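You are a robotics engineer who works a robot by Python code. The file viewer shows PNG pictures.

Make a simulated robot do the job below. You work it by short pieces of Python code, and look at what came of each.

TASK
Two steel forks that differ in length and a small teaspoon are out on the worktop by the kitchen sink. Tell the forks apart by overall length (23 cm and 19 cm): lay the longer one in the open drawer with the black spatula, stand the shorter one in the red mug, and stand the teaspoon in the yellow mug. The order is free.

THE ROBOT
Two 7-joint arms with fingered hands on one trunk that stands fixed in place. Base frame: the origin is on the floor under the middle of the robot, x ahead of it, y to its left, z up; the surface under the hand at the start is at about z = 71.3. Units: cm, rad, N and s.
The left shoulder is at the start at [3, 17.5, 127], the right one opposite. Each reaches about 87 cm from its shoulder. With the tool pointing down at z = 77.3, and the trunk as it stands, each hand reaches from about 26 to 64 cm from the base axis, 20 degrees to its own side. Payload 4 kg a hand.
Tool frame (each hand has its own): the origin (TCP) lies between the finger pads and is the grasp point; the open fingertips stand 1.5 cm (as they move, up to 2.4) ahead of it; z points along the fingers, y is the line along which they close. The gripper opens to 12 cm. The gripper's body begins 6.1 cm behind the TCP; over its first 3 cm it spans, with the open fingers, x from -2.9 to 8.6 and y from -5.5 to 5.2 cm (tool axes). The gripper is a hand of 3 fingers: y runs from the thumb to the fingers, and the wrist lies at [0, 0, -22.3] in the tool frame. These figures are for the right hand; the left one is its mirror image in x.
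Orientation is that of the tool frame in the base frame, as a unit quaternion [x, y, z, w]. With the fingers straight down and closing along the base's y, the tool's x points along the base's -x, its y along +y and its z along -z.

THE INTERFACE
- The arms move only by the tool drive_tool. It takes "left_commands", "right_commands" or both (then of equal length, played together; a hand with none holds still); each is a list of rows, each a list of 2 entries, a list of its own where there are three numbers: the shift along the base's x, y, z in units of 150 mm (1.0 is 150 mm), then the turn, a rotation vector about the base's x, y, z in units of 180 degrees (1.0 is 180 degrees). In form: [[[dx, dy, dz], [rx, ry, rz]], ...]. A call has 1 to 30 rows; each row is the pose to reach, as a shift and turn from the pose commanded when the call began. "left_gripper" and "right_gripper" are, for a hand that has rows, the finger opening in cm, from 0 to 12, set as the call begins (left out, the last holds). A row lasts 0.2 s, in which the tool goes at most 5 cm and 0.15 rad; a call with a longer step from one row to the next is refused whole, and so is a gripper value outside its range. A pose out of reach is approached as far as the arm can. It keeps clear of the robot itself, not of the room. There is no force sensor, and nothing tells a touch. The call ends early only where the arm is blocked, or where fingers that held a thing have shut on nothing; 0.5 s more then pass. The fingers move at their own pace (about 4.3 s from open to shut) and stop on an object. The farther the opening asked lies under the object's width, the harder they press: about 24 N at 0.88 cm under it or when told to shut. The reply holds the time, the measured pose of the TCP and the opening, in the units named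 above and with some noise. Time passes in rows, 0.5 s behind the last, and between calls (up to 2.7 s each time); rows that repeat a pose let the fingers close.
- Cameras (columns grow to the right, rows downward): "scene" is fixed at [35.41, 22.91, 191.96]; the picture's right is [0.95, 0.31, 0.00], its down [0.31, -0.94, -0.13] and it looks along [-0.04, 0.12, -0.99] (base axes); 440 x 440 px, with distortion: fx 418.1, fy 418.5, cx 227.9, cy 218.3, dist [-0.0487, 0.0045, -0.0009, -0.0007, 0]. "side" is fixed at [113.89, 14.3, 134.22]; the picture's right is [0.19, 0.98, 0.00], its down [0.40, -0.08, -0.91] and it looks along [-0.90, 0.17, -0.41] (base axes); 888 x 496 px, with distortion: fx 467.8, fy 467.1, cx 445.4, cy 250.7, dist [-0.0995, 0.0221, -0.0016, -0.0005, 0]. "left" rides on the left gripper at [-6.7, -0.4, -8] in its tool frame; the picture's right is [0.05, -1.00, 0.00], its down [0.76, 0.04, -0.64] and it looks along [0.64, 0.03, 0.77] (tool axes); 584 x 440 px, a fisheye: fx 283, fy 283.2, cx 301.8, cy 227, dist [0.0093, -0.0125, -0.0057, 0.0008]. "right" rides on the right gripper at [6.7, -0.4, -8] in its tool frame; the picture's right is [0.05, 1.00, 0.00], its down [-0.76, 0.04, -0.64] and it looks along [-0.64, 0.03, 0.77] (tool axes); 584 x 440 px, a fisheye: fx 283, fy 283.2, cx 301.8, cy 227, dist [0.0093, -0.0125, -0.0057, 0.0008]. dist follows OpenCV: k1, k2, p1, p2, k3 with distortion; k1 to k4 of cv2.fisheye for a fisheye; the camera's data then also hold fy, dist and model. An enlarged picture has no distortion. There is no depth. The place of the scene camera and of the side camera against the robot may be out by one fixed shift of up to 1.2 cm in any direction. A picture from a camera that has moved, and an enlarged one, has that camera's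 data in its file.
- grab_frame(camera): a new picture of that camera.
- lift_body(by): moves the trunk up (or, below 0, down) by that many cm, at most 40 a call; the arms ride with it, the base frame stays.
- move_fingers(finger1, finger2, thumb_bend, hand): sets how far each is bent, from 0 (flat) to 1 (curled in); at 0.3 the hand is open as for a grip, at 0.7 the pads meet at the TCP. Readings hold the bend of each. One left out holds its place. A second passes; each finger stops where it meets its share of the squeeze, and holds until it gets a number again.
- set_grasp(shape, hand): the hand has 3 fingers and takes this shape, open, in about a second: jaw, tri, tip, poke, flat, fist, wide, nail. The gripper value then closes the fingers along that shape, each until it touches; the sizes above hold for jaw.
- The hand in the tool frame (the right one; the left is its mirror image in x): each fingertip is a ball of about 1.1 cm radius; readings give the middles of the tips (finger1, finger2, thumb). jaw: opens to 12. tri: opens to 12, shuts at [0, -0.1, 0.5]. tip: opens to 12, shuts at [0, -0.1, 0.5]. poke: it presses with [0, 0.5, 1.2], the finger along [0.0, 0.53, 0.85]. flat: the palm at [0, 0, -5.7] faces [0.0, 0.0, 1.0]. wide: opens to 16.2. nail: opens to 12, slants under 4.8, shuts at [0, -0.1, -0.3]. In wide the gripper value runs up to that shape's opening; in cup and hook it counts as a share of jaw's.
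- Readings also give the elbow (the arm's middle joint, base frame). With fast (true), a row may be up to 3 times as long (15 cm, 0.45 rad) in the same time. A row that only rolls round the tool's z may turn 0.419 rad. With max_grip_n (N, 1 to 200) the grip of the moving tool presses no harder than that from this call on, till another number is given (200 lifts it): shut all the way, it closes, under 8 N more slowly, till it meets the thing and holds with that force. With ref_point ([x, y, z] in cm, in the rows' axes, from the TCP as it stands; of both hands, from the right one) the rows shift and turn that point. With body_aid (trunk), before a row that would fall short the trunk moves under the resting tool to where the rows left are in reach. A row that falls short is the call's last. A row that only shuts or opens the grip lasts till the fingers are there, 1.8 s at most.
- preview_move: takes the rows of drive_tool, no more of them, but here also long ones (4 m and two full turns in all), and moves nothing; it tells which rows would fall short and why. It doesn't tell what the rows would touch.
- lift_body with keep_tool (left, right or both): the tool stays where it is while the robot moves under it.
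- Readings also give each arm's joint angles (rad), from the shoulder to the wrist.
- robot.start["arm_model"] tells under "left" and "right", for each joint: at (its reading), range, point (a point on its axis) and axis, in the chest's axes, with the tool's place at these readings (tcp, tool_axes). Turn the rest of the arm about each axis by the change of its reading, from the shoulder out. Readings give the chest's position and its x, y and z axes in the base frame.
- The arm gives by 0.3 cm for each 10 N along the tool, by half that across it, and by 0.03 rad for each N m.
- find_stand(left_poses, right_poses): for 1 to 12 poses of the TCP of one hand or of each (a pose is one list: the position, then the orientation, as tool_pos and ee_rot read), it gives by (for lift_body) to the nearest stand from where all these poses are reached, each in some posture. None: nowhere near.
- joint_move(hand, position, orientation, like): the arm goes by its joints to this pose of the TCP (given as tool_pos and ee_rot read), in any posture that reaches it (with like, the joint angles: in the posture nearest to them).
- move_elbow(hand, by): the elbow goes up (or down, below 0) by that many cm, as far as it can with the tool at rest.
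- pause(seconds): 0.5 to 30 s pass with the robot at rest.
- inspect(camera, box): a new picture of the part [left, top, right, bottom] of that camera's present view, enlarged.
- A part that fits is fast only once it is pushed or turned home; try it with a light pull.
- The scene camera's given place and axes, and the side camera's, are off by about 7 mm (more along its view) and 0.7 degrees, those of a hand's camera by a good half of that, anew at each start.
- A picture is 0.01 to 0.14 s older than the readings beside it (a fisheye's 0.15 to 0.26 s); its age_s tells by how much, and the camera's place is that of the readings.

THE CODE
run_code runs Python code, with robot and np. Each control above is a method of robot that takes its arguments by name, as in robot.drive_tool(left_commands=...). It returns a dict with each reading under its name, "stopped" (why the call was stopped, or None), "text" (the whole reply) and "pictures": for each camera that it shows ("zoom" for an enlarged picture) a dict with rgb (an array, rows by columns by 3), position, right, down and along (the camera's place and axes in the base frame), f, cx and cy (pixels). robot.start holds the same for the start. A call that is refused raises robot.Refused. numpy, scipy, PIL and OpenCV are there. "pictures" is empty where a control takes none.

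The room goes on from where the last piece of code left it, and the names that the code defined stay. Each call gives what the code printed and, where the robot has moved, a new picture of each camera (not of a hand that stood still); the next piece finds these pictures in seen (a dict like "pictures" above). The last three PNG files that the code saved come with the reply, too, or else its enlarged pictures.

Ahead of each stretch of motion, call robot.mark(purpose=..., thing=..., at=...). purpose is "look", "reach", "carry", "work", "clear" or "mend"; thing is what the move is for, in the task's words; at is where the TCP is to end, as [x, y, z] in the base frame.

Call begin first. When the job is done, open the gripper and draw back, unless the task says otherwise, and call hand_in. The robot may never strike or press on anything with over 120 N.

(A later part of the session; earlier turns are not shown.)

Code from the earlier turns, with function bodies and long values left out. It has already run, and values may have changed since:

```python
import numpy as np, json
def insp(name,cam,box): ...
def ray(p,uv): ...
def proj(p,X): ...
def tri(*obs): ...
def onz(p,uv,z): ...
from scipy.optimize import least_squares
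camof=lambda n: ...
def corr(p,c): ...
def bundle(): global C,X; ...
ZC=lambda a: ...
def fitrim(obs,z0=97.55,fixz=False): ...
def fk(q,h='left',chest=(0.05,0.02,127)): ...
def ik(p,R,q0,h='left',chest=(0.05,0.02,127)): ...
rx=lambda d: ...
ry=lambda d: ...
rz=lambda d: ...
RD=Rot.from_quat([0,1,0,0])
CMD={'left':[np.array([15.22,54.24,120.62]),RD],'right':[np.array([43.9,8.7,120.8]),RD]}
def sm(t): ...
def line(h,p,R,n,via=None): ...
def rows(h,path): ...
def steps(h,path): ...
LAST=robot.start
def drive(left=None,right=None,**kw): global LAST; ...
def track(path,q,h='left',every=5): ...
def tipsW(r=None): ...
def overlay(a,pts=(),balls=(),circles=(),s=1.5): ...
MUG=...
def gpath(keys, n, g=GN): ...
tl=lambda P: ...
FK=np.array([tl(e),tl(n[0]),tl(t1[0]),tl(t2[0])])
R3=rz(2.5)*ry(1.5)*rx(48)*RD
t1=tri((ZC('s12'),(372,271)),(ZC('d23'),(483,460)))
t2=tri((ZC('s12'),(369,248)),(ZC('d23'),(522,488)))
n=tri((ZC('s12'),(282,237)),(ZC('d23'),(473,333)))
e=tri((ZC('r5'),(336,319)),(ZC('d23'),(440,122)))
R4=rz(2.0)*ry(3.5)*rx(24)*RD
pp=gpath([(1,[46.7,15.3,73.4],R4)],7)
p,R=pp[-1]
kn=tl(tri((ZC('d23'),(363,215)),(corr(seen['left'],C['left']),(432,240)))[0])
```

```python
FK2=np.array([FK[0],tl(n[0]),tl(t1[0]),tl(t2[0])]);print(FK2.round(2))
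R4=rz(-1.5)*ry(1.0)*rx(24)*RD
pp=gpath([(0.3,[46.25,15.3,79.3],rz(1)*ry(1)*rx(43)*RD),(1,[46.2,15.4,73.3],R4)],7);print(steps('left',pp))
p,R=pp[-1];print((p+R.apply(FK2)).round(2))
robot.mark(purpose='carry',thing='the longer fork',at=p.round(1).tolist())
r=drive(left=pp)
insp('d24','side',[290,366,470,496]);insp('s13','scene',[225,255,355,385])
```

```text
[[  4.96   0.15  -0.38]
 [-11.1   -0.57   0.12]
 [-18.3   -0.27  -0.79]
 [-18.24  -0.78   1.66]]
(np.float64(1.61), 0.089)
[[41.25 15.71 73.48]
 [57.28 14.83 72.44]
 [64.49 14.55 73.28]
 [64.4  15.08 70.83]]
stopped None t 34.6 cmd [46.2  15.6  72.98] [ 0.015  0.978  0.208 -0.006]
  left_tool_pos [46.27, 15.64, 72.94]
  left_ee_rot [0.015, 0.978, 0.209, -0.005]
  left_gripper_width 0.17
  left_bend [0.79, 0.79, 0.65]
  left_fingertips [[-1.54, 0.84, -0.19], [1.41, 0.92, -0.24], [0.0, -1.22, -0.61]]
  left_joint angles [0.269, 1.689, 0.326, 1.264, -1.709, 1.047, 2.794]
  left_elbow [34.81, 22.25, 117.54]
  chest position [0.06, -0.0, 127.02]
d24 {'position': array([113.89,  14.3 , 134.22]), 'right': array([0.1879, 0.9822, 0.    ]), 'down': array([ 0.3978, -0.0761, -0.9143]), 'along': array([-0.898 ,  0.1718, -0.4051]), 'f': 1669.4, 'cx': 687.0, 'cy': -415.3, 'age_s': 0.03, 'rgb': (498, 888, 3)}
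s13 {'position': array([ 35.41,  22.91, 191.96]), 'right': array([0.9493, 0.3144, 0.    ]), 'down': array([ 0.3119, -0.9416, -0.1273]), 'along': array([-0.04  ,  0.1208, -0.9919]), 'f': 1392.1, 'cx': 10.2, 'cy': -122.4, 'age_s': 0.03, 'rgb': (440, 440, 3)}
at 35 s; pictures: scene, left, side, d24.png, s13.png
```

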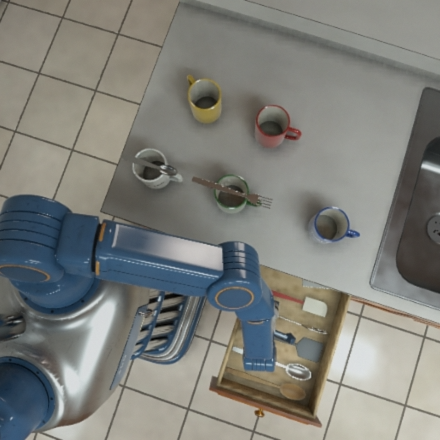

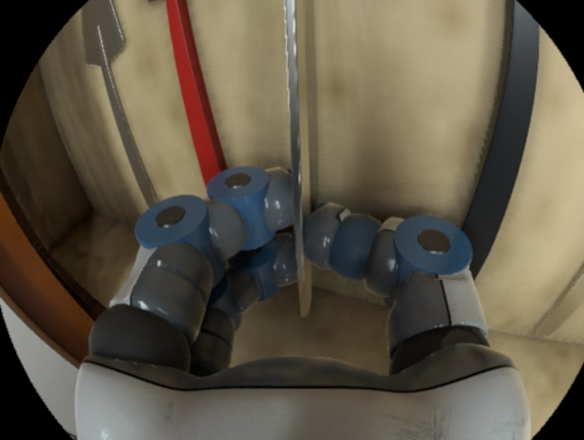

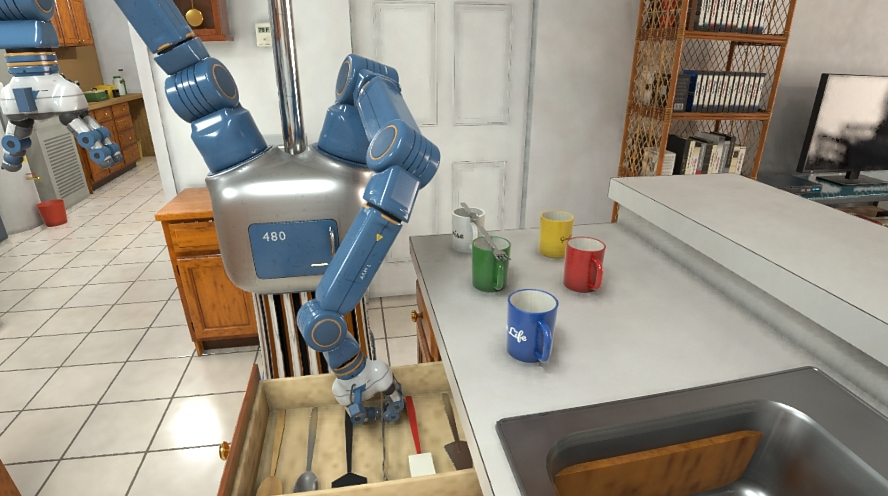

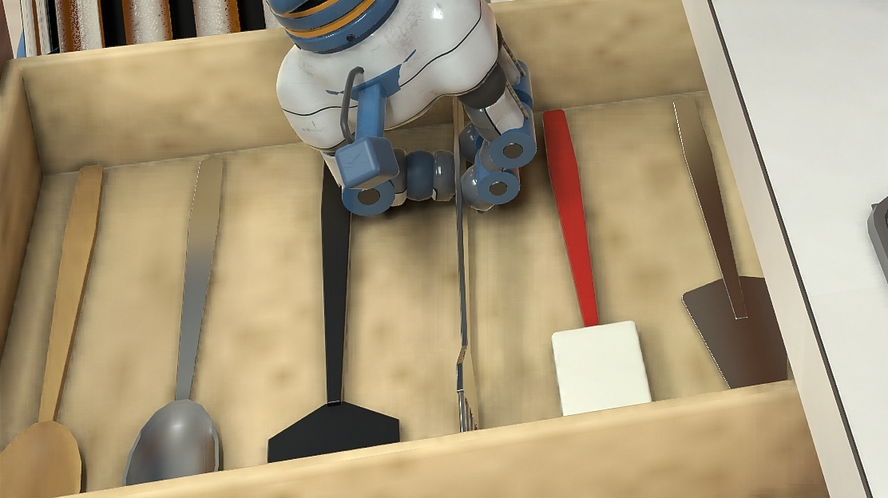

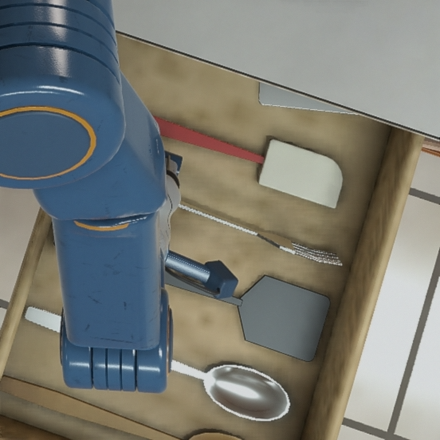

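```python
GN=np.array([0,-0.12,-0.42])
RU=rz(180)*RD   # tool x = +x
RS=rx(75)*RU    # pointing +y, 15 deg down, thumb on top
print(RS.as_matrix().round(2))
gs=np.array([21.1,40.04,97.95])
zt=RS.apply([0,0,1])
pA=gpath([(0.2,[46,14.5,83],rx(24)*RD),(0.5,[39,17,98],rx(38)*rz(-60)*RD),(0.8,[27,27,103],rx(60)*rz(-140)*RD),(1,gs-6*zt,RS)],30,GN);print(steps('left',pA))
q=track(pA,np.array(LAST['left_joint angles']),every=3)
print(robot.preview_move(left_commands=rows('left',pA))['text'])
save=list(CMD['left']);CMD['left']=list(pA[-1])
pB=gpath([(1,gs,RS)],5,GN);q=track(pB,q);CMD['left']=list(pB[-1])
for yw in (0,-30):
    RP=rz(yw)*rx(-15)*ry(90)*rx(90)*RU
    pC=gpath([(0.4,[24,47,112],rz(yw/2)*rx(-15)*ry(30)*rx(90)*RU),(0.7,[32.3,63,116],RP),(1,[32.3,63,104.6],RP)],20,GN);track(pC,q,every=4)
CMD['left']=save
```

```text
[[ 1.   -0.    0.  ]
 [-0.   -0.26  0.97]
 [-0.   -0.97 -0.26]]
(np.float64(2.21), 0.183)
2 [46.1 15.2 76.6] [ 0.26  1.6   0.35  1.39 -1.69  1.08  2.85] 0.0 elbow [ 35.  23. 121.] wrist [46.  6. 97.]
5 [46.  14.8 82.7] [ 0.25  1.44  0.4   1.56 -1.65  1.14  2.9 ] 0.0 elbow [ 36.  24. 126.] wrist [ 46.   6. 103.]
8 [44.8 15.1 88.2] [ 0.22  1.31  0.43  1.7  -1.59  1.22  2.74] 0.0 elbow [ 36.  25. 130.] wrist [ 45.   5. 108.]
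11 [42.2 16.1 93.8] [ 0.18  1.19  0.44  1.86 -1.54  1.33  2.38] 0.0 elbow [ 35.  25. 134.] wrist [ 42.   4. 112.]
14 [39.1 17.3 97.7] [ 0.15  1.1   0.45  2.01 -1.51  1.42  2.05] 0.0 elbow [ 34.  25. 137.] wrist [ 39.   4. 115.]
17 [ 35.4  19.7 100.1] [ 0.15  1.05  0.45  2.14 -1.48  1.49  1.69] 0.0 elbow [ 33.  25. 139.] wrist [ 36.   4. 116.]
20 [ 31.   23.5 102. ] [ 0.16  1.02  0.41  2.3  -1.49  1.58  1.29] 0.0 elbow [ 33.  26. 140.] wrist [ 32.   6. 116.]
23 [ 27.1  27.3 102.7] [ 0.16  1.05  0.31  2.43 -1.54  1.66  1.02] 0.0 elbow [ 33.  26. 139.] wrist [ 27.   8. 114.]
26 [ 23.2  31.8 101. ] [ 0.18  1.2   0.14  2.47 -1.62  1.74  0.77] 0.0 elbow [ 35.  25. 134.] wrist [ 23.  11. 109.]
29 [21.1 34.6 99.3] [ 0.2   1.31  0.01  2.44 -1.68  1.77  0.61] 0.0 elbow [ 35.  25. 130.] wrist [ 21.  13. 105.]
every row is in reach
left fingertips at the last pose, as now bent (base frame): [[19.6, 34.2, 98.5], [22.6, 34.2, 98.4], [21.1, 34.3, 100.6]]
4 [21.1 40.4 97.7] [ 0.29  1.27 -0.14  2.41 -1.88  1.71  0.56] 0.0 elbow [ 34.  29. 130.] wrist [ 21.  19. 103.]
3 [ 21.9  42.6 103.8] [ 0.25  1.04 -0.18  2.54 -1.91  1.65  0.29] 0.0 elbow [ 32.  30. 137.] wrist [ 22.  21. 110.]
4 [ 22.4  43.6 106.2] [ 0.21  0.94 -0.22  2.57 -1.92  1.61  0.14] 0.22 elbow [ 31.  30. 141.] wrist [ 23.  22. 112.]
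5 [ 22.8  44.8 108.5] [ 0.15  0.85 -0.3   2.57 -1.93  1.54 -0.03] 0.76 elbow [ 30.  29. 144.] wrist [ 24.  23. 114.]
6 [ 23.4  46.  110.5] [ 0.08  0.77 -0.39  2.57 -1.95  1.47 -0.19] 0.9 elbow [ 28.  28. 146.] wrist [ 24.  25. 116.]
7 [ 23.9  47.4 111.8] [ 0.05  0.7  -0.46  2.57 -1.98  1.42 -0.34] 0.62 elbow [ 27.  28. 148.] wrist [ 25.  26. 117.]
11 [ 30.3  59.8 115.2] [ 0.06  0.61 -0.73  2.22 -2.15  1.1  -1.47] 0.0 elbow [ 24.  30. 150.] wrist [ 30.  38. 121.]
15 [ 32.2  63.4 112.9] [ 0.12  0.73 -0.75  2.07 -2.15  1.   -1.67] 0.0 elbow [ 27.  30. 147.] wrist [ 32.  42. 119.]
19 [ 32.2  63.4 104.5] [ 0.24  0.97 -0.67  1.96 -2.16  1.04 -1.52] 0.0 elbow [ 31.  32. 139.] wrist [ 32.  42. 110.]
3 [ 22.   42.6 103.8] [ 0.22  1.09 -0.24  2.57 -1.98  1.69  0.34] 0.37 elbow [ 33.  29. 136.] wrist [ 20.  21. 109.]
4 [ 22.4  43.6 106.2] [ 0.17  1.03 -0.31  2.57 -2.02  1.64  0.2 ] 1.86 elbow [ 33.  28. 138.] wrist [ 21.  22. 110.]
5 [ 22.9  44.8 108.5] [ 0.12  0.95 -0.39  2.57 -2.08  1.59  0.05] 3.13 elbow [ 32.  28. 141.] wrist [ 22.  24. 112.]
6 [ 23.5  46.1 110.5] [ 0.11  0.87 -0.45  2.57 -2.16  1.54 -0.12] 3.99 elbow [ 30.  28. 143.] wrist [ 23.  26. 114.]
7 [ 24.   47.4 111.8] [ 0.12  0.78 -0.49  2.57 -2.27  1.51 -0.28] 4.32 elbow [ 28.  29. 146.] wrist [ 23.  28. 115.]
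8 [ 25.1  49.5 112.8] [ 0.15  0.69 -0.56  2.57 -2.43  1.47 -0.48] 3.65 elbow [ 26.  31. 147.] wrist [ 22.  30. 117.]
9 [ 26.7  52.7 113.7] [ 0.17  0.6  -0.67  2.57 -2.65  1.41 -0.71] 1.69 elbow [ 24.  32. 149.] wrist [ 21.  33. 119.]
11 [ 30.5  59.9 115.3] [ 0.67  0.39 -0.24  2.4  -2.86  1.27 -1.5 ] 1.31 elbow [ 15.  38. 151.] wrist [ 22.  40. 121.]
12 [ 31.9  62.4 115.7] [ 1.66  0.5   0.88  2.3  -2.86  1.21 -2.17] 2.08 elbow [  4.  44. 147.] wrist [ 23.  43. 123.]
13 [ 32.4  63.4 115.9] [ 1.89  0.68  1.19  2.26 -2.86  1.19 -2.5 ] 2.16 elbow [ -1.  47. 143.] wrist [ 23.  44. 124.]
14 [ 32.4  63.4 115. ] [ 1.76  0.59  1.02  2.26 -2.86  1.18 -2.36] 2.46 elbow [  2.  46. 145.] wrist [ 24.  44. 123.]
15 [ 32.4  63.4 112.9] [ 0.73  0.48 -0.19  2.24 -2.86  1.17 -1.77] 2.96 elbow [ 16.  39. 149.] wrist [ 25.  43. 119.]
16 [ 32.4  63.4 110.2] [ 0.03  1.13 -1.16  2.21 -2.86  1.16 -0.86] 2.63 elbow [ 34.  26. 138.] wrist [ 23.  43. 114.]
17 [ 32.4  63.4 107.4] [ 0.    1.48 -1.34  2.18 -2.86  1.14 -0.48] 1.69 elbow [ 36.  22. 128.] wrist [ 22.  44. 112.]
18 [ 32.4  63.4 105.3] [ 0.01  1.61 -1.39  2.15 -2.86  1.12 -0.35] 0.87 elbow [ 36.  21. 124.] wrist [ 22.  44. 110.]
19 [ 32.4  63.4 104.5] [ 0.02  1.65 -1.4   2.14 -2.86  1.11 -0.32] 0.54 elbow [ 36.  20. 122.] wrist [ 22.  45. 110.]
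at 35 s; pictures: scene, side
```

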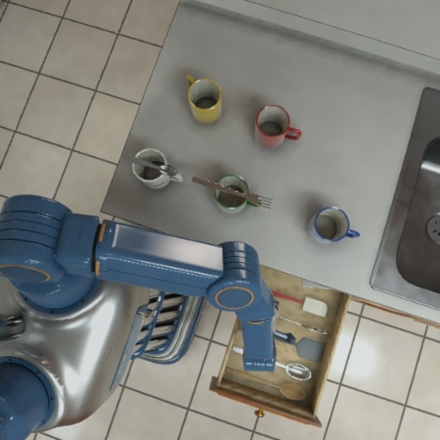

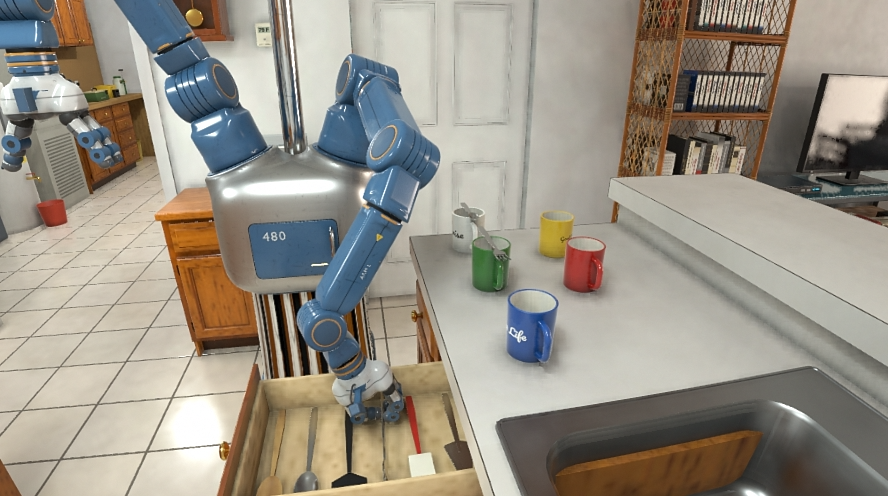

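```python
robot.mark(purpose='clear',thing='the longer fork',at=[46,14.8,85])
r=drive(left=[tuple(CMD['left'])],left_gripper=2.6)
pp=gpath([(0.5,[46.3,15.0,79.5],rx(24)*RD),(1,[46,14.8,86],rx(27)*rz(-10)*RD)],7,GN);print(steps('left',pp))
r=drive(left=pp)
insp('d25','side',[290,366,470,496]);insp('s14','scene',[225,255,355,385])
```

```text
stopped None t 36.3 cmd [46.2  15.6  72.98] [ 0.015  0.978  0.208 -0.006]
  left_tool_pos [46.26, 15.66, 73.0]
  left_ee_rot [0.016, 0.978, 0.207, -0.005]
  left_gripper_width 2.56
  left_bend [0.72, 0.73, 0.56]
  left_fingertips [[-1.47, 2.26, -0.29], [1.44, 2.28, -0.39], [-0.01, -2.43, -0.42]]
  left_joint angles [0.269, 1.689, 0.328, 1.264, -1.71, 1.047, 2.794]
  left_elbow [34.81, 22.25, 117.54]
  chest position [0.06, 0.01, 127.01]
(np.float64(2.43), 0.074)
stopped None t 38.2 cmd [46.02 15.1  85.68] [ 0.085  0.969  0.233 -0.02 ]
  left_tool_pos [46.05, 15.1, 85.45]
  left_ee_rot [0.086, 0.968, 0.233, -0.02]
  left_gripper_width 2.53
  left_bend [0.72, 0.73, 0.56]
  left_fingertips [[-1.47, 2.26, -0.29], [1.44, 2.28, -0.39], [-0.04, -2.46, -0.38]]
  left_joint angles [0.211, 1.382, 0.394, 1.611, -1.611, 1.194, 2.735]
  left_elbow [35.82, 23.54, 127.95]
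  chest position [0.02, -0.06, 126.93]
d25 {'position': array([113.89,  14.3 , 134.22]), 'right': array([0.1879, 0.9822, 0.    ]), 'down': array([ 0.3978, -0.0761, -0.9143]), 'along': array([-0.898 ,  0.1718, -0.4051]), 'f': 1669.4, 'cx': 687.0, 'cy': -415.3, 'age_s': 0.04, 'rgb': (498, 888, 3)}
s14 {'position': array([ 35.41,  22.91, 191.96]), 'right': array([0.9493, 0.3144, 0.    ]), 'down': array([ 0.3119, -0.9416, -0.1273]), 'along': array([-0.04  ,  0.1208, -0.9919]), 'f': 1392.1, 'cx': 10.2, 'cy': -122.4, 'age_s': 0.04, 'rgb': (440, 440, 3)}
at 38 s; pictures: scene, left, side, d25.png, s14.png
```

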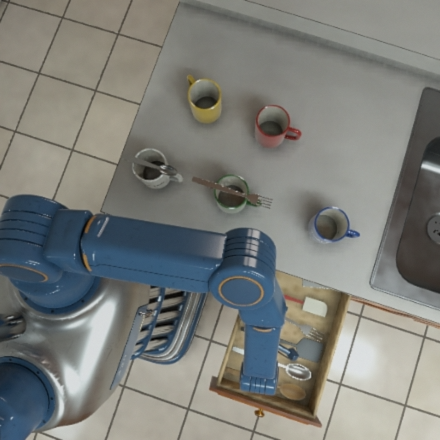

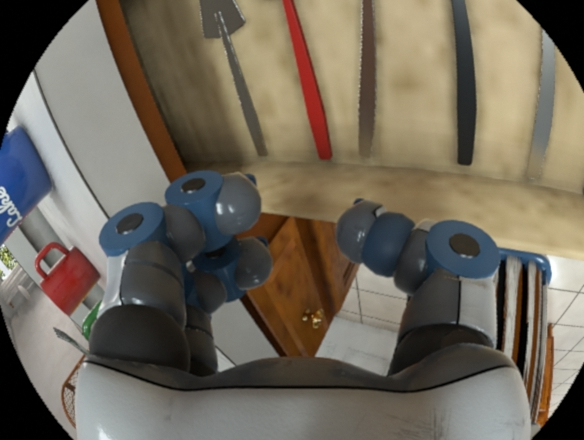

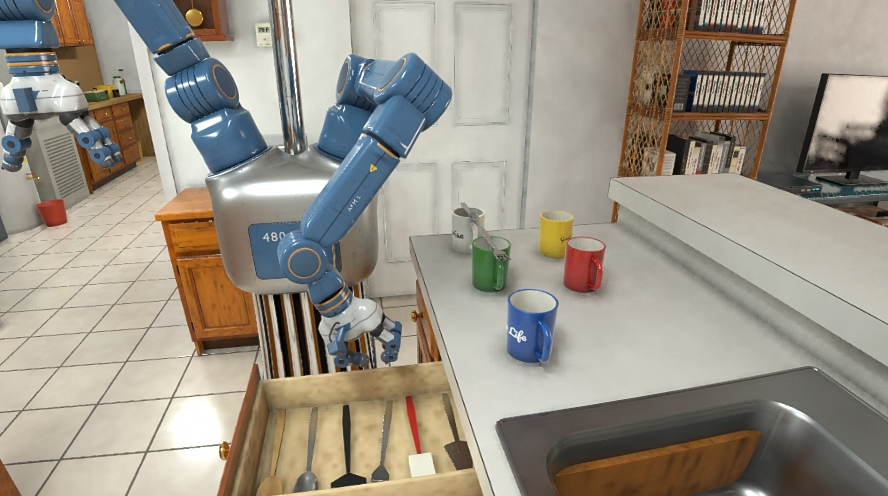

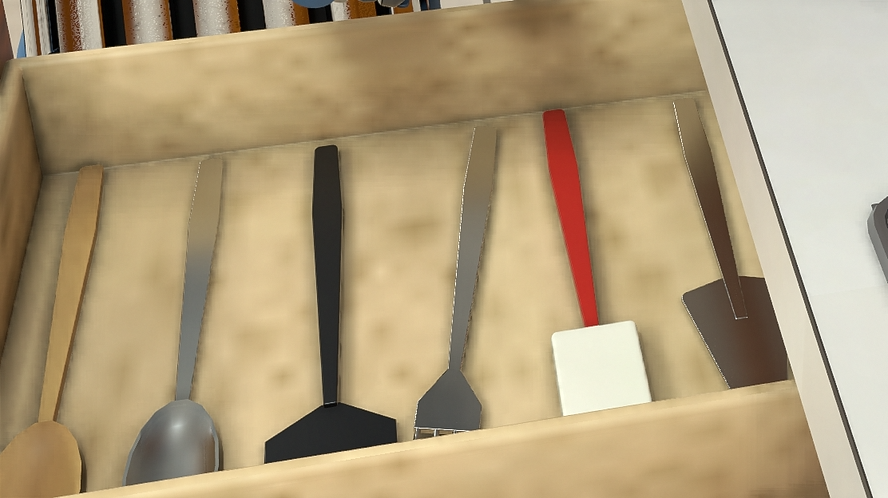

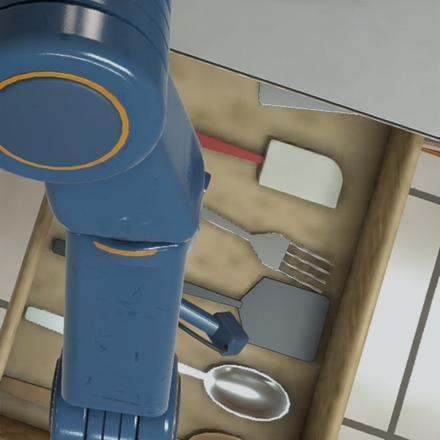

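```python
def trap(t,a=0.12):
    t=np.clip(t,0,1);v=1/(1-a)
    return v*t*t/(2*a) if t<a else (1-v*(1-t)**2/(2*a) if t>1-a else v*(t-a/2))
def fpath(keys,Rf,n,g=GN):
    base=gpath([(k[0],k[1],CMD['left'][1]) for k in keys],n,g)
    out=[]
    for i,(p,R) in enumerate(base):
        Rn=Rf((i+1)/n);out.append((p+R.apply(g)-Rn.apply(g),Rn))
    return out
pA=fpath([(0.3,[41,17,96]),(0.7,[27,27,102]),(1,gs-4*zt)],lambda t:rx(27+48*trap(t))*rz(-10-170*trap(t))*RD,25)
print(steps('left',pA))
q=track(pA,np.array(LAST['left_joint angles']),every=5)
pv=robot.preview_move(left_commands=rows('left',pA))['text'];print(pv)
if 'every row is in reach' in pv:
    robot.mark(purpose='reach',thing='the shorter fork',at=(gs-RS.apply(GN)).round(1).tolist())
    r=drive(left=pA)
    insp('l20','left',[170,90,430,370]);insp('d26','side',[430,185,550,305]);insp('s15','scene',[180,150,280,250])
```

```text
(np.float64(2.09), 0.14)
4 [43.4 16.3 92.2] [ 0.15  1.24  0.4   1.79 -1.55  1.33  2.35] 0.0 elbow [ 35.  23. 133.] wrist [ 43.   4. 110.]
9 [38.1 19.  97.8] [ 0.1   1.13  0.39  2.01 -1.51  1.49  1.82] 0.0 elbow [ 35.  23. 137.] wrist [ 38.   3. 113.]
14 [ 30.3  24.4 101.2] [ 0.1   1.07  0.32  2.31 -1.51  1.61  1.38] 0.0 elbow [ 34.  24. 138.] wrist [ 30.   6. 113.]
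19 [ 24.4  31.  101. ] [ 0.14  1.16  0.14  2.45 -1.61  1.69  0.93] 0.0 elbow [ 35.  25. 135.] wrist [ 24.  10. 110.]
24 [21.1 36.6 98.8] [ 0.2   1.3  -0.07  2.44 -1.74  1.71  0.6 ] 0.0 elbow [ 35.  26. 130.] wrist [ 21.  15. 105.]
every row is in reach
left fingertips at the last pose, as now bent (base frame): [[19.6, 35.7, 96.6], [22.6, 35.6, 96.6], [21.1, 36.8, 101.3]]
stopped None t 43.5 cmd [21.1  36.55 98.76] [ 0.793  0.     0.    -0.609]
  left_tool_pos [21.16, 36.45, 98.77]
  left_ee_rot [0.792, 0.002, -0.001, -0.61]
  left_gripper_width 2.53
  left_bend [0.72, 0.73, 0.56]
  left_fingertips [[-1.47, 2.26, -0.29], [1.44, 2.28, -0.39], [-0.04, -2.46, -0.38]]
  left_joint angles [0.148, 1.302, -0.101, 2.435, -1.716, 1.662, 0.606]
  left_elbow [35.59, 24.46, 130.12]
  chest position [0.01, -0.09, 126.92]
l20 {'position': array([ 14.37,  28.75, 101.16]), 'right': array([0.0539, 0.2546, 0.9656]), 'down': array([ 0.7661, -0.6307,  0.1236]), 'along': array([ 0.6404,  0.7331, -0.2291]), 'f': 497.7, 'cx': 296.2, 'cy': 284.3, 'age_s': 0.2, 'rgb': (584, 584, 3)}
d26 {'position': array([113.89,  14.3 , 134.22]), 'right': array([0.1879, 0.9822, 0.    ]), 'down': array([ 0.3978, -0.0761, -0.9143]), 'along': array([-0.898 ,  0.1718, -0.4051]), 'f': 1926.7, 'cx': 258.7, 'cy': 272.6, 'age_s': 0.039, 'rgb': (498, 888, 3)}
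s15 {'position': array([ 35.41,  22.91, 191.96]), 'right': array([0.9493, 0.3144, 0.    ]), 'down': array([ 0.3119, -0.9416, -0.1273]), 'along': array([-0.04  ,  0.1208, -0.9919]), 'f': 1837.2, 'cx': 210.5, 'cy': 300.4, 'age_s': 0.038, 'rgb': (440, 440, 3)}
at 44 s; pictures: scene, left, side, l20.png, d26.png, s15.png
```

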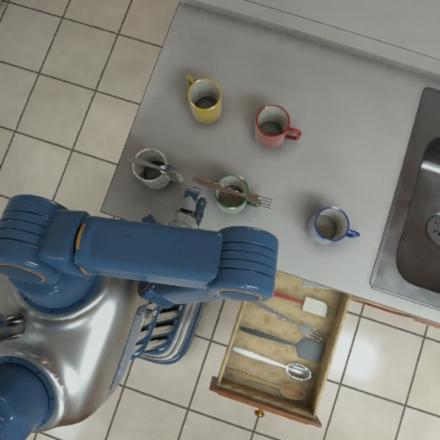

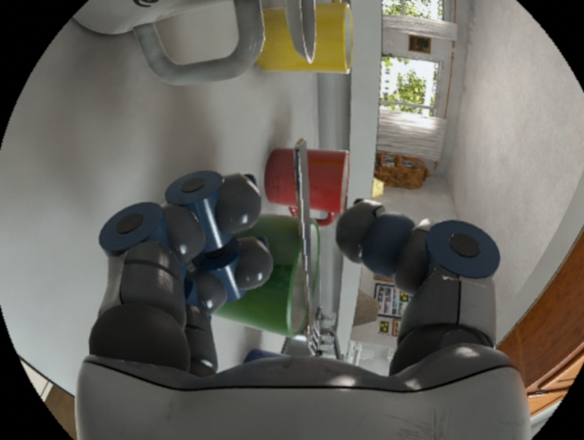

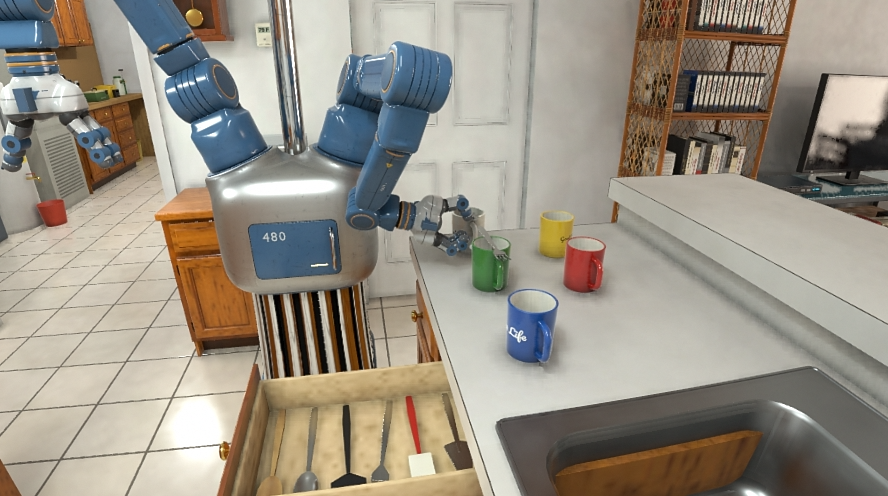

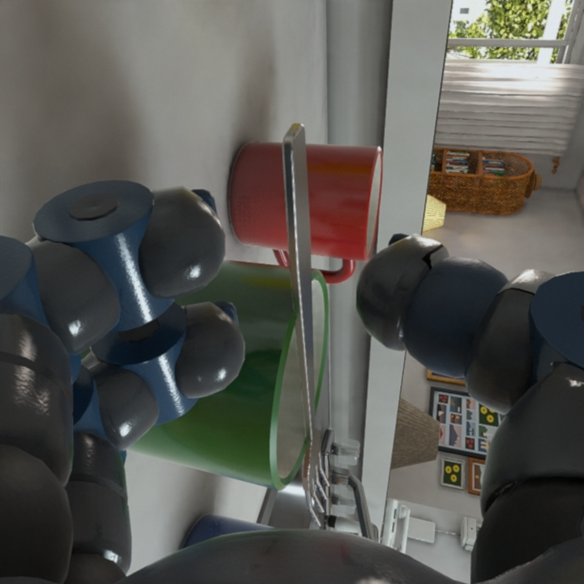

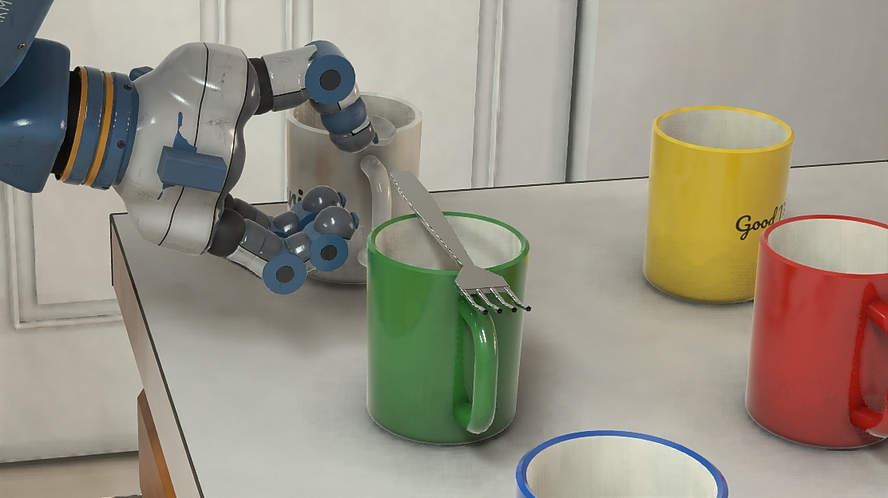

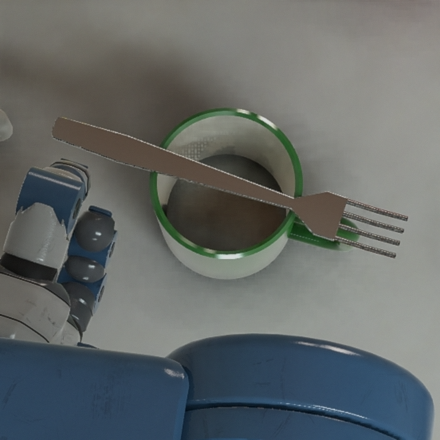

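```python
def tipsC():
    return CMD['left'][0]+CMD['left'][1].apply(np.array(LAST['left_fingertips']))
print(tri((ZC('l20'),(298,126)),(ZC('s15'),(54,128)),(ZC('d26'),(400,172))))
print('ball2',tri((ZC('s15'),(94,231)),(ZC('d26'),(334,228))),tipsC().round(2))
print('mug wall',onz(ZC('l20'),(305,268),97.65))
overlay('s15',[],tipsC(),[MUG['green']],s=1.8);overlay('d26',[],tipsC(),[MUG['green']],s=1.3);overlay('l20',[X['g_end']],tipsC(),[MUG['green'],MUG['red']],s=1.4)
```

```text
(array([18.97, 40.01, 97.81]), [0.12, 0.06, 0.08])
ball2 (array([22.47, 35.67, 96.36]), [0.03, 0.03]) [[ 19.63  35.69  96.65]
 [ 22.54  35.58  96.66]
 [ 21.06  36.82 101.24]]
mug wall [23.7  40.19 97.65]
at 44 s; pictures: s15_o.png, d26_o.png, l20_o.png
```

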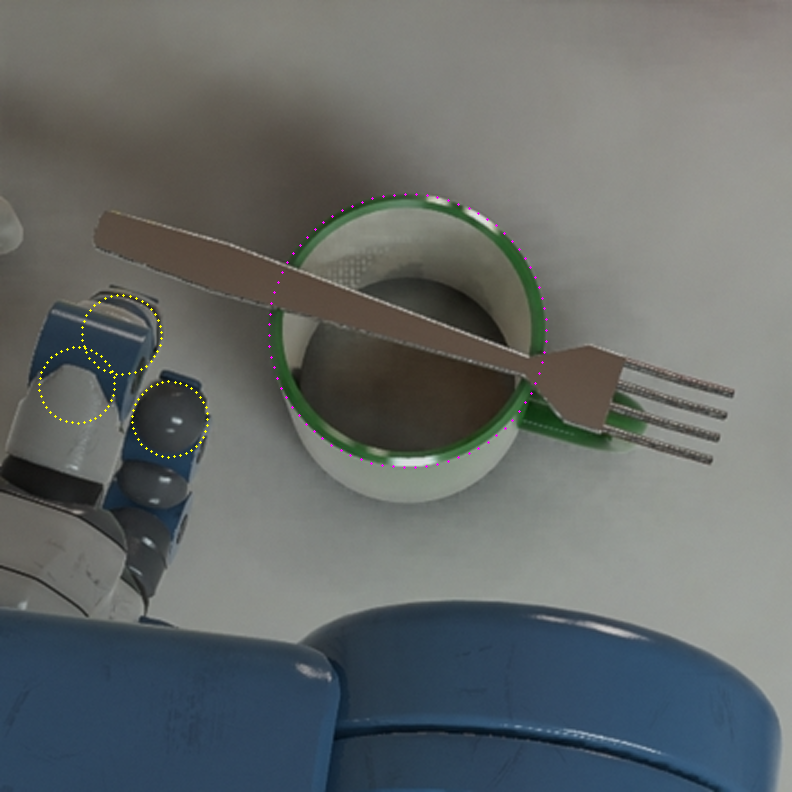

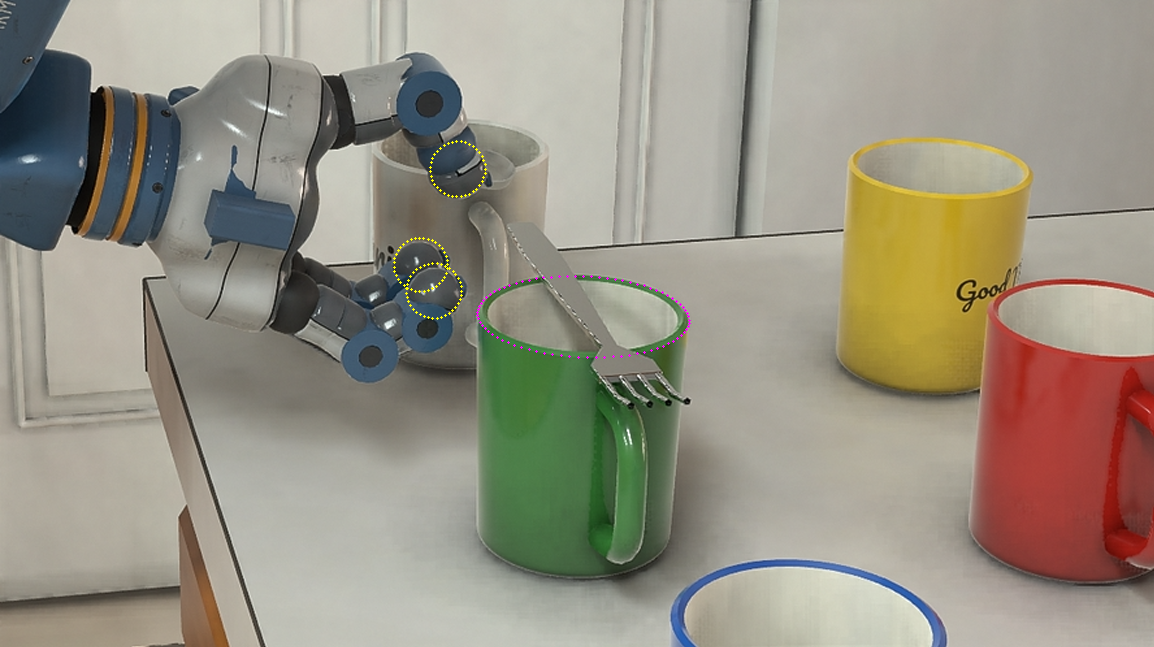

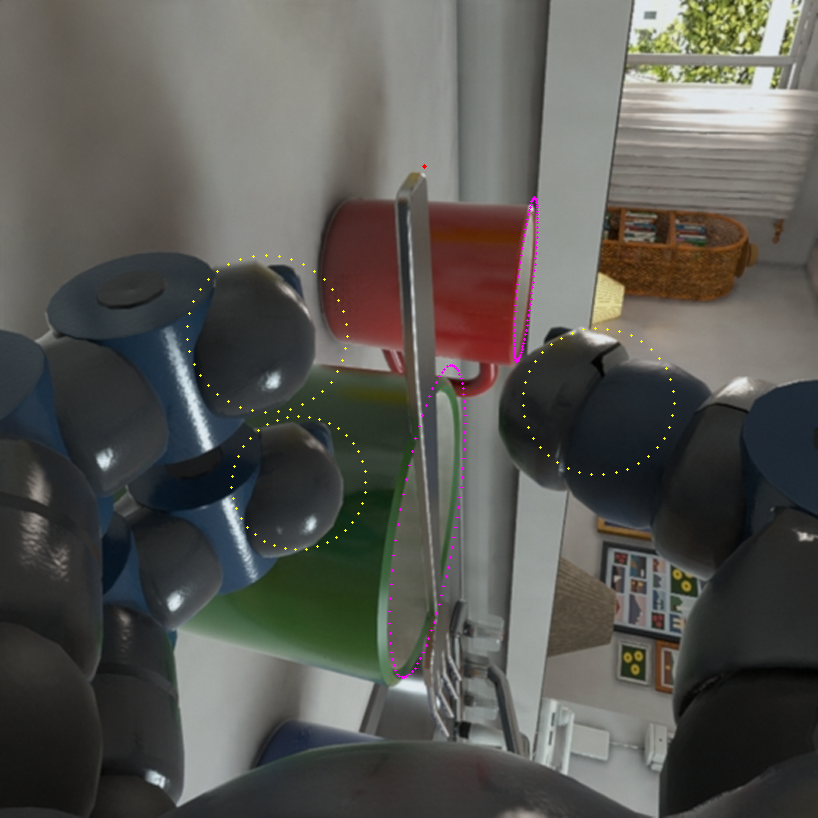

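```python
gs=np.array([21.25,40.02,98.0]);RS=rx(77)*RU
r=drive(left=gpath([(1,gs,RS)],5,GN))
r=drive(left=[tuple(CMD['left'])],left_gripper=0,max_grip_n=15)
insp('l21','left',[170,90,430,370]);insp('d27','side',[430,185,550,305]);insp('s16','scene',[180,150,280,250])
```

```text
stopped None t 44.8 cmd [21.25 40.4  97.79] [ 0.783 -0.    -0.    -0.623]
  left_tool_pos [21.29, 40.44, 97.8]
  left_ee_rot [0.783, 0.0, -0.001, -0.622]
  left_gripper_width 2.53
  left_bend [0.72, 0.73, 0.56]
  left_fingertips [[-1.47, 2.26, -0.29], [1.44, 2.28, -0.39], [-0.04, -2.46, -0.38]]
  left_joint angles [0.197, 1.309, -0.209, 2.389, -1.822, 1.639, 0.579]
  left_elbow [35.15, 25.77, 129.33]
  chest position [-0.0, -0.05, 126.92]
stopped None t 46.3 cmd [21.25 40.4  97.79] [ 0.783 -0.    -0.    -0.623]
  left_tool_pos [21.3, 40.42, 97.81]
  left_ee_rot [0.783, -0.001, 0.0, -0.622]
  left_gripper_width 0.03
  left_bend [0.78, 0.78, 0.65]
  left_fingertips [[-1.47, 0.96, -0.11], [1.51, 0.96, -0.03], [0.0, -1.14, -0.54]]
  left_joint angles [0.197, 1.309, -0.209, 2.389, -1.822, 1.639, 0.579]
  left_elbow [35.15, 25.77, 129.33]
  chest position [0.01, -0.05, 126.92]
l21 {'position': array([ 14.55,  32.64, 100.02]), 'right': array([0.059 , 0.2248, 0.9726]), 'down': array([ 0.7635, -0.6378,  0.1012]), 'along': array([ 0.6431,  0.7366, -0.2093]), 'f': 497.7, 'cx': 296.2, 'cy': 284.3, 'age_s': 0.208, 'rgb': (584, 584, 3)}
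d27 {'position': array([113.89,  14.3 , 134.22]), 'right': array([0.1879, 0.9822, 0.    ]), 'down': array([ 0.3978, -0.0761, -0.9143]), 'along': array([-0.898 ,  0.1718, -0.4051]), 'f': 1926.7, 'cx': 258.7, 'cy': 272.6, 'age_s': 0.047, 'rgb': (498, 888, 3)}
s16 {'position': array([ 35.41,  22.91, 191.96]), 'right': array([0.9493, 0.3144, 0.    ]), 'down': array([ 0.3119, -0.9416, -0.1273]), 'along': array([-0.04  ,  0.1208, -0.9919]), 'f': 1837.2, 'cx': 210.5, 'cy': 300.4, 'age_s': 0.046, 'rgb': (440, 440, 3)}
at 46 s; pictures: scene, left, side, l21.png, d27.png, s16.png
```

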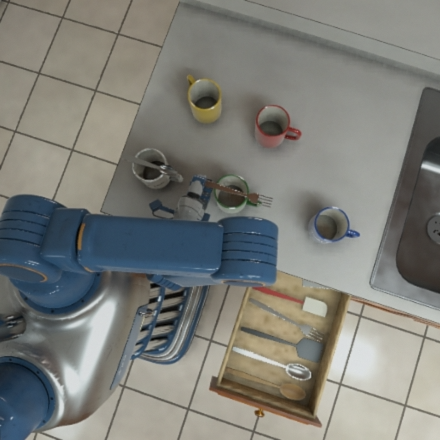

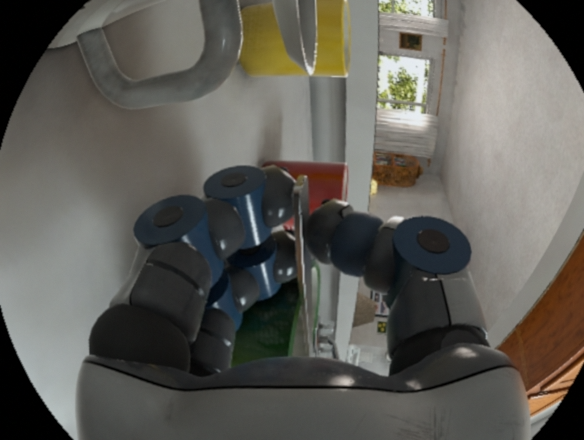

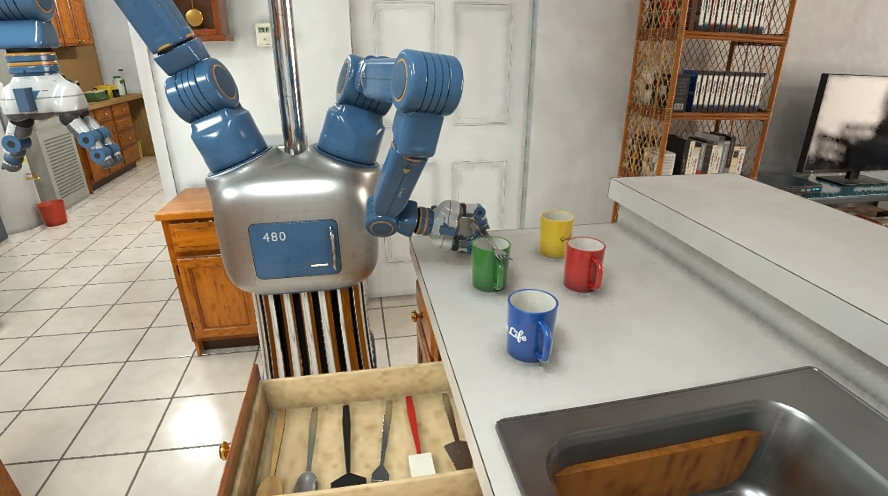

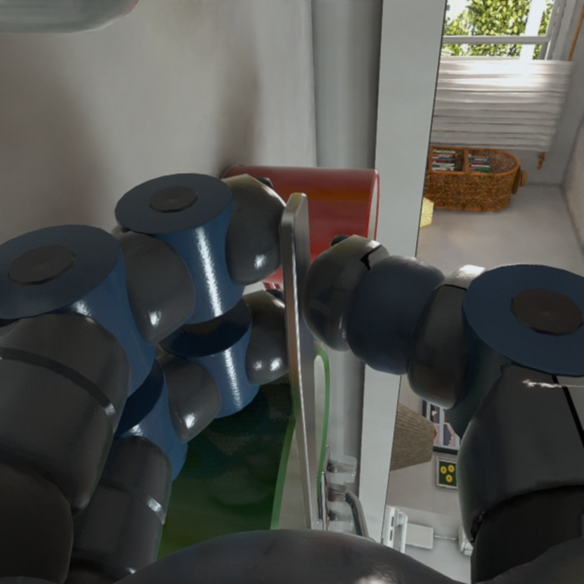

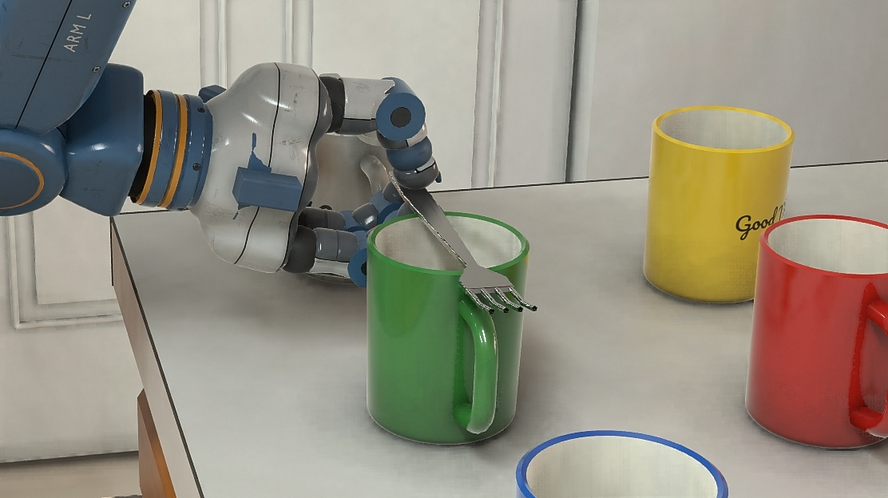

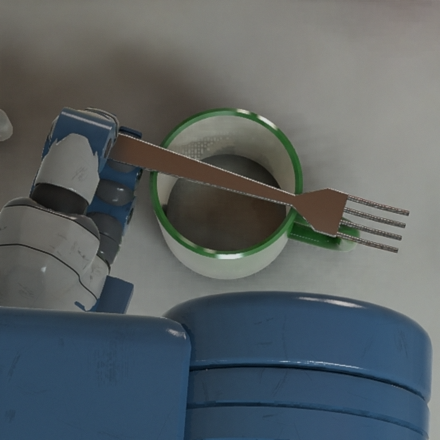

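```python
def fitbot(a,pts,c):
    f=lambda x:[np.hypot(*(onzf(ZC(a),uv,x[1])[:2]-c))-x[0] for uv in pts]
    s=least_squares(f,[3.4,88.7]);return s.x.round(2),np.abs(s.fun).max().round(2)
def onzf(p,uv,z):
    o,d=ray(p,uv);return o+d*(z-o[2])/d[2]
print(fitbot('l2',[(263,280),(290,348),(365,386),(437,343),(280,211)],np.array([14.93,60.28])))
print(fitbot('s4',[(67,203),(85,181),(105,175),(125,179),(141,191)],np.array([14.93,60.28])))
print(fitbot('s4',[(284,274),(300,261),(322,257),(348,268),(364,295)],np.array([32.32,59.16])))
t1=tri((ZC('s16'),(398,250)),(ZC('d27'),(491,311)));t2=tri((ZC('s16'),(409,213)),(ZC('d27'),(535,308)))
print(t1,t2)
TIP=tl((t1[0]+t2[0])/2-[0,0,0.2]);print(TIP)
RP=rx(-2)*ry(73)*RS
tipT=np.array([32.4,59.0,100.2]);gp=tipT-RP.apply(TIP-GN);print(gp)
pC=gpath([(0.2,gs+[0,0.5,4.5],RS),(0.55,[22.5,52,111.5],ry(25)*RS),(1,gp,RP)],18,GN);print(steps('left',pC))
q=track(pC,np.array(LAST['left_joint angles']),every=3)
print([(p+R.apply(TIP)).round(1).tolist() for p,R in pC])
print([(p+R.apply([2.8,5,-2.4])).round(1).tolist() for p,R in pC[:9]])
print(robot.preview_move(left_commands=rows('left',pC))['text'])
```

```text
(array([ 3.4 , 88.66]), np.float64(0.01))
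(array([ 3.23, 89.16]), np.float64(0.04))
(array([ 3.41, 88.47]), np.float64(0.04))
(array([37.91, 39.39, 98.27]), [0.03, 0.03]) (array([37.87, 41.44, 98.22]), [0.01, 0.01])
[16.64       -0.25270232 -0.04524662]
[ 27.49190112  59.16013405 116.10385401]
(np.float64(2.83), 0.139)
2 [ 21.2  40.8 101.4] [ 0.17  1.19 -0.21  2.48 -1.82  1.64  0.56] 0.0 elbow [ 35.  26. 133.] wrist [ 21.  19. 106.]
5 [ 21.5  44.2 106. ] [ 0.17  0.98 -0.3   2.56 -1.9   1.58  0.35] 0.0 elbow [ 32.  29. 140.] wrist [ 22.  22. 111.]
8 [ 22.2  51.  110.4] [ 0.18  0.75 -0.47  2.51 -2.03  1.45 -0.15] 0.0 elbow [ 27.  31. 146.] wrist [ 24.  29. 115.]
11 [ 23.5  55.  113.1] [ 0.15  0.67 -0.56  2.4  -2.02  1.36 -0.62] 0.0 elbow [ 25.  31. 148.] wrist [ 27.  33. 117.]
14 [ 26.   58.2 115.1] [ 0.12  0.68 -0.63  2.24 -1.94  1.31 -1.17] 0.0 elbow [ 26.  30. 148.] wrist [ 30.  37. 118.]
17 [ 27.3  59.5 116. ] [ 0.11  0.7  -0.66  2.16 -1.9   1.3  -1.43] 0.0 elbow [ 26.  30. 148.] wrist [ 32.  38. 118.]
[[37.9, 40.5, 98.6], [37.9, 40.6, 100.0], [37.9, 40.8, 101.7], [37.9, 41.1, 103.0], [38.0, 42.3, 104.0], [38.1, 44.2, 104.6], [38.1, 46.5, 104.9], [38.0, 48.9, 104.9], [37.8, 51.0, 104.8], [37.6, 52.5, 104.5], [37.3, 53.7, 103.9], [36.8, 54.9, 103.0], [36.1, 56.0, 102.1], [35.2, 57.0, 101.3], [34.2, 57.8, 100.7], [33.3, 58.4, 100.4], [32.6, 58.9, 100.2], [32.4, 59.0, 100.2]]
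[[24.0, 37.0, 94.0], [24.0, 37.1, 95.4], [24.0, 37.3, 97.1], [24.0, 37.6, 98.5], [24.0, 38.8, 99.9], [23.8, 40.7, 101.4], [23.7, 43.0, 102.8], [23.5, 45.4, 104.2], [23.3, 47.5, 105.4]]
every row is in reach
left fingertips at the last pose, as now bent (base frame): [[25.9, 59.2, 117.2], [26.8, 59.1, 114.3], [28.4, 59.3, 116.4]]
at 46 s; pictures: scene, side
```

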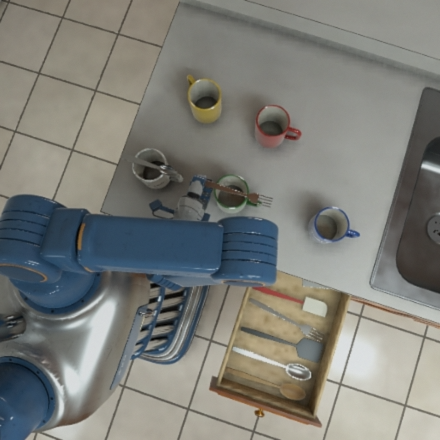

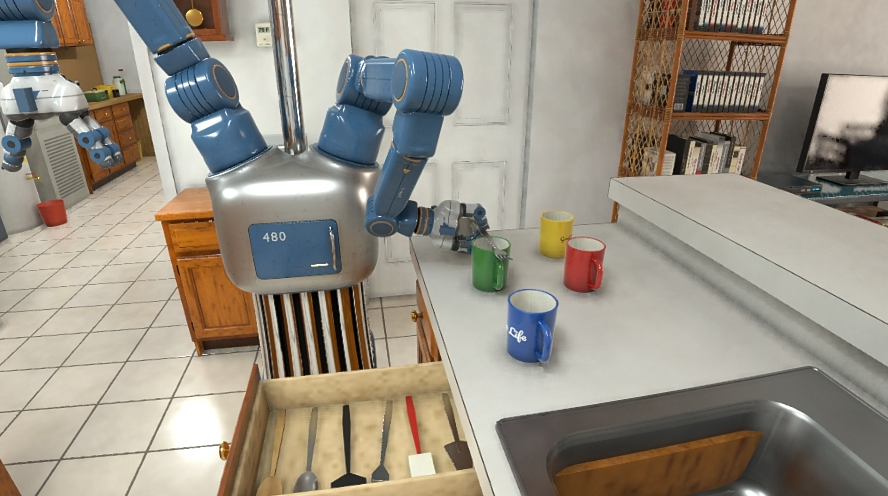

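```python
pC=gpath([(0.2,gs+[0,0.7,4.5],RS),(0.55,[23.3,52.5,111.5],ry(26)*RS),(1,gp,RP)],18,GN);print(steps('left',pC))
robot.mark(purpose='carry',thing='the shorter fork',at=[27.3,59.5,104.5])
r=drive(left=pC)
insp('l22','left',[200,140,400,370]);insp('d28','side',[510,135,630,295]);insp('s17','scene',[215,65,315,165])
```

```text
(np.float64(2.9), 0.135)
stopped None t 50.4 cmd [ 27.29  59.54 116.03] [ 0.638 -0.378 -0.459 -0.489]
  left_tool_pos [27.17, 59.48, 115.93]
  left_ee_rot [0.639, -0.378, -0.458, -0.489]
  left_gripper_width 0.03
  left_bend [0.78, 0.78, 0.66]
  left_fingertips [[-1.49, 0.97, -0.21], [1.47, 0.93, -0.23], [-0.01, -1.0, -0.47]]
  left_joint angles [0.11, 0.696, -0.651, 2.162, -1.902, 1.302, -1.424]
  left_elbow [26.27, 30.18, 147.65]
  chest position [-0.01, 0.1, 126.94]
l22 {'position': array([ 27.23,  51.98, 123.27]), 'right': array([0.9464, 0.2322, 0.2246]), 'down': array([ 0.3229, -0.662 , -0.6764]), 'along': array([-0.0084,  0.7126, -0.7015]), 'f': 640.1, 'cx': 297.0, 'cy': 212.3, 'age_s': 0.22, 'rgb': (584, 584, 3)}
d28 {'position': array([113.89,  14.3 , 134.22]), 'right': array([0.1879, 0.9822, 0.    ]), 'down': array([ 0.3978, -0.0761, -0.9143]), 'along': array([-0.898 ,  0.1718, -0.4051]), 'f': 1426.1, 'cx': 57.6, 'cy': 360.3, 'age_s': 0.025, 'rgb': (498, 888, 3)}
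s17 {'position': array([ 35.41,  22.91, 191.96]), 'right': array([0.9493, 0.3144, 0.    ]), 'down': array([ 0.3119, -0.9416, -0.1273]), 'along': array([-0.04  ,  0.1208, -0.9919]), 'f': 1818.5, 'cx': 56.9, 'cy': 671.5, 'age_s': 0.025, 'rgb': (440, 440, 3)}
at 50 s; pictures: scene, left, side, l22.png, d28.png, s17.png
```

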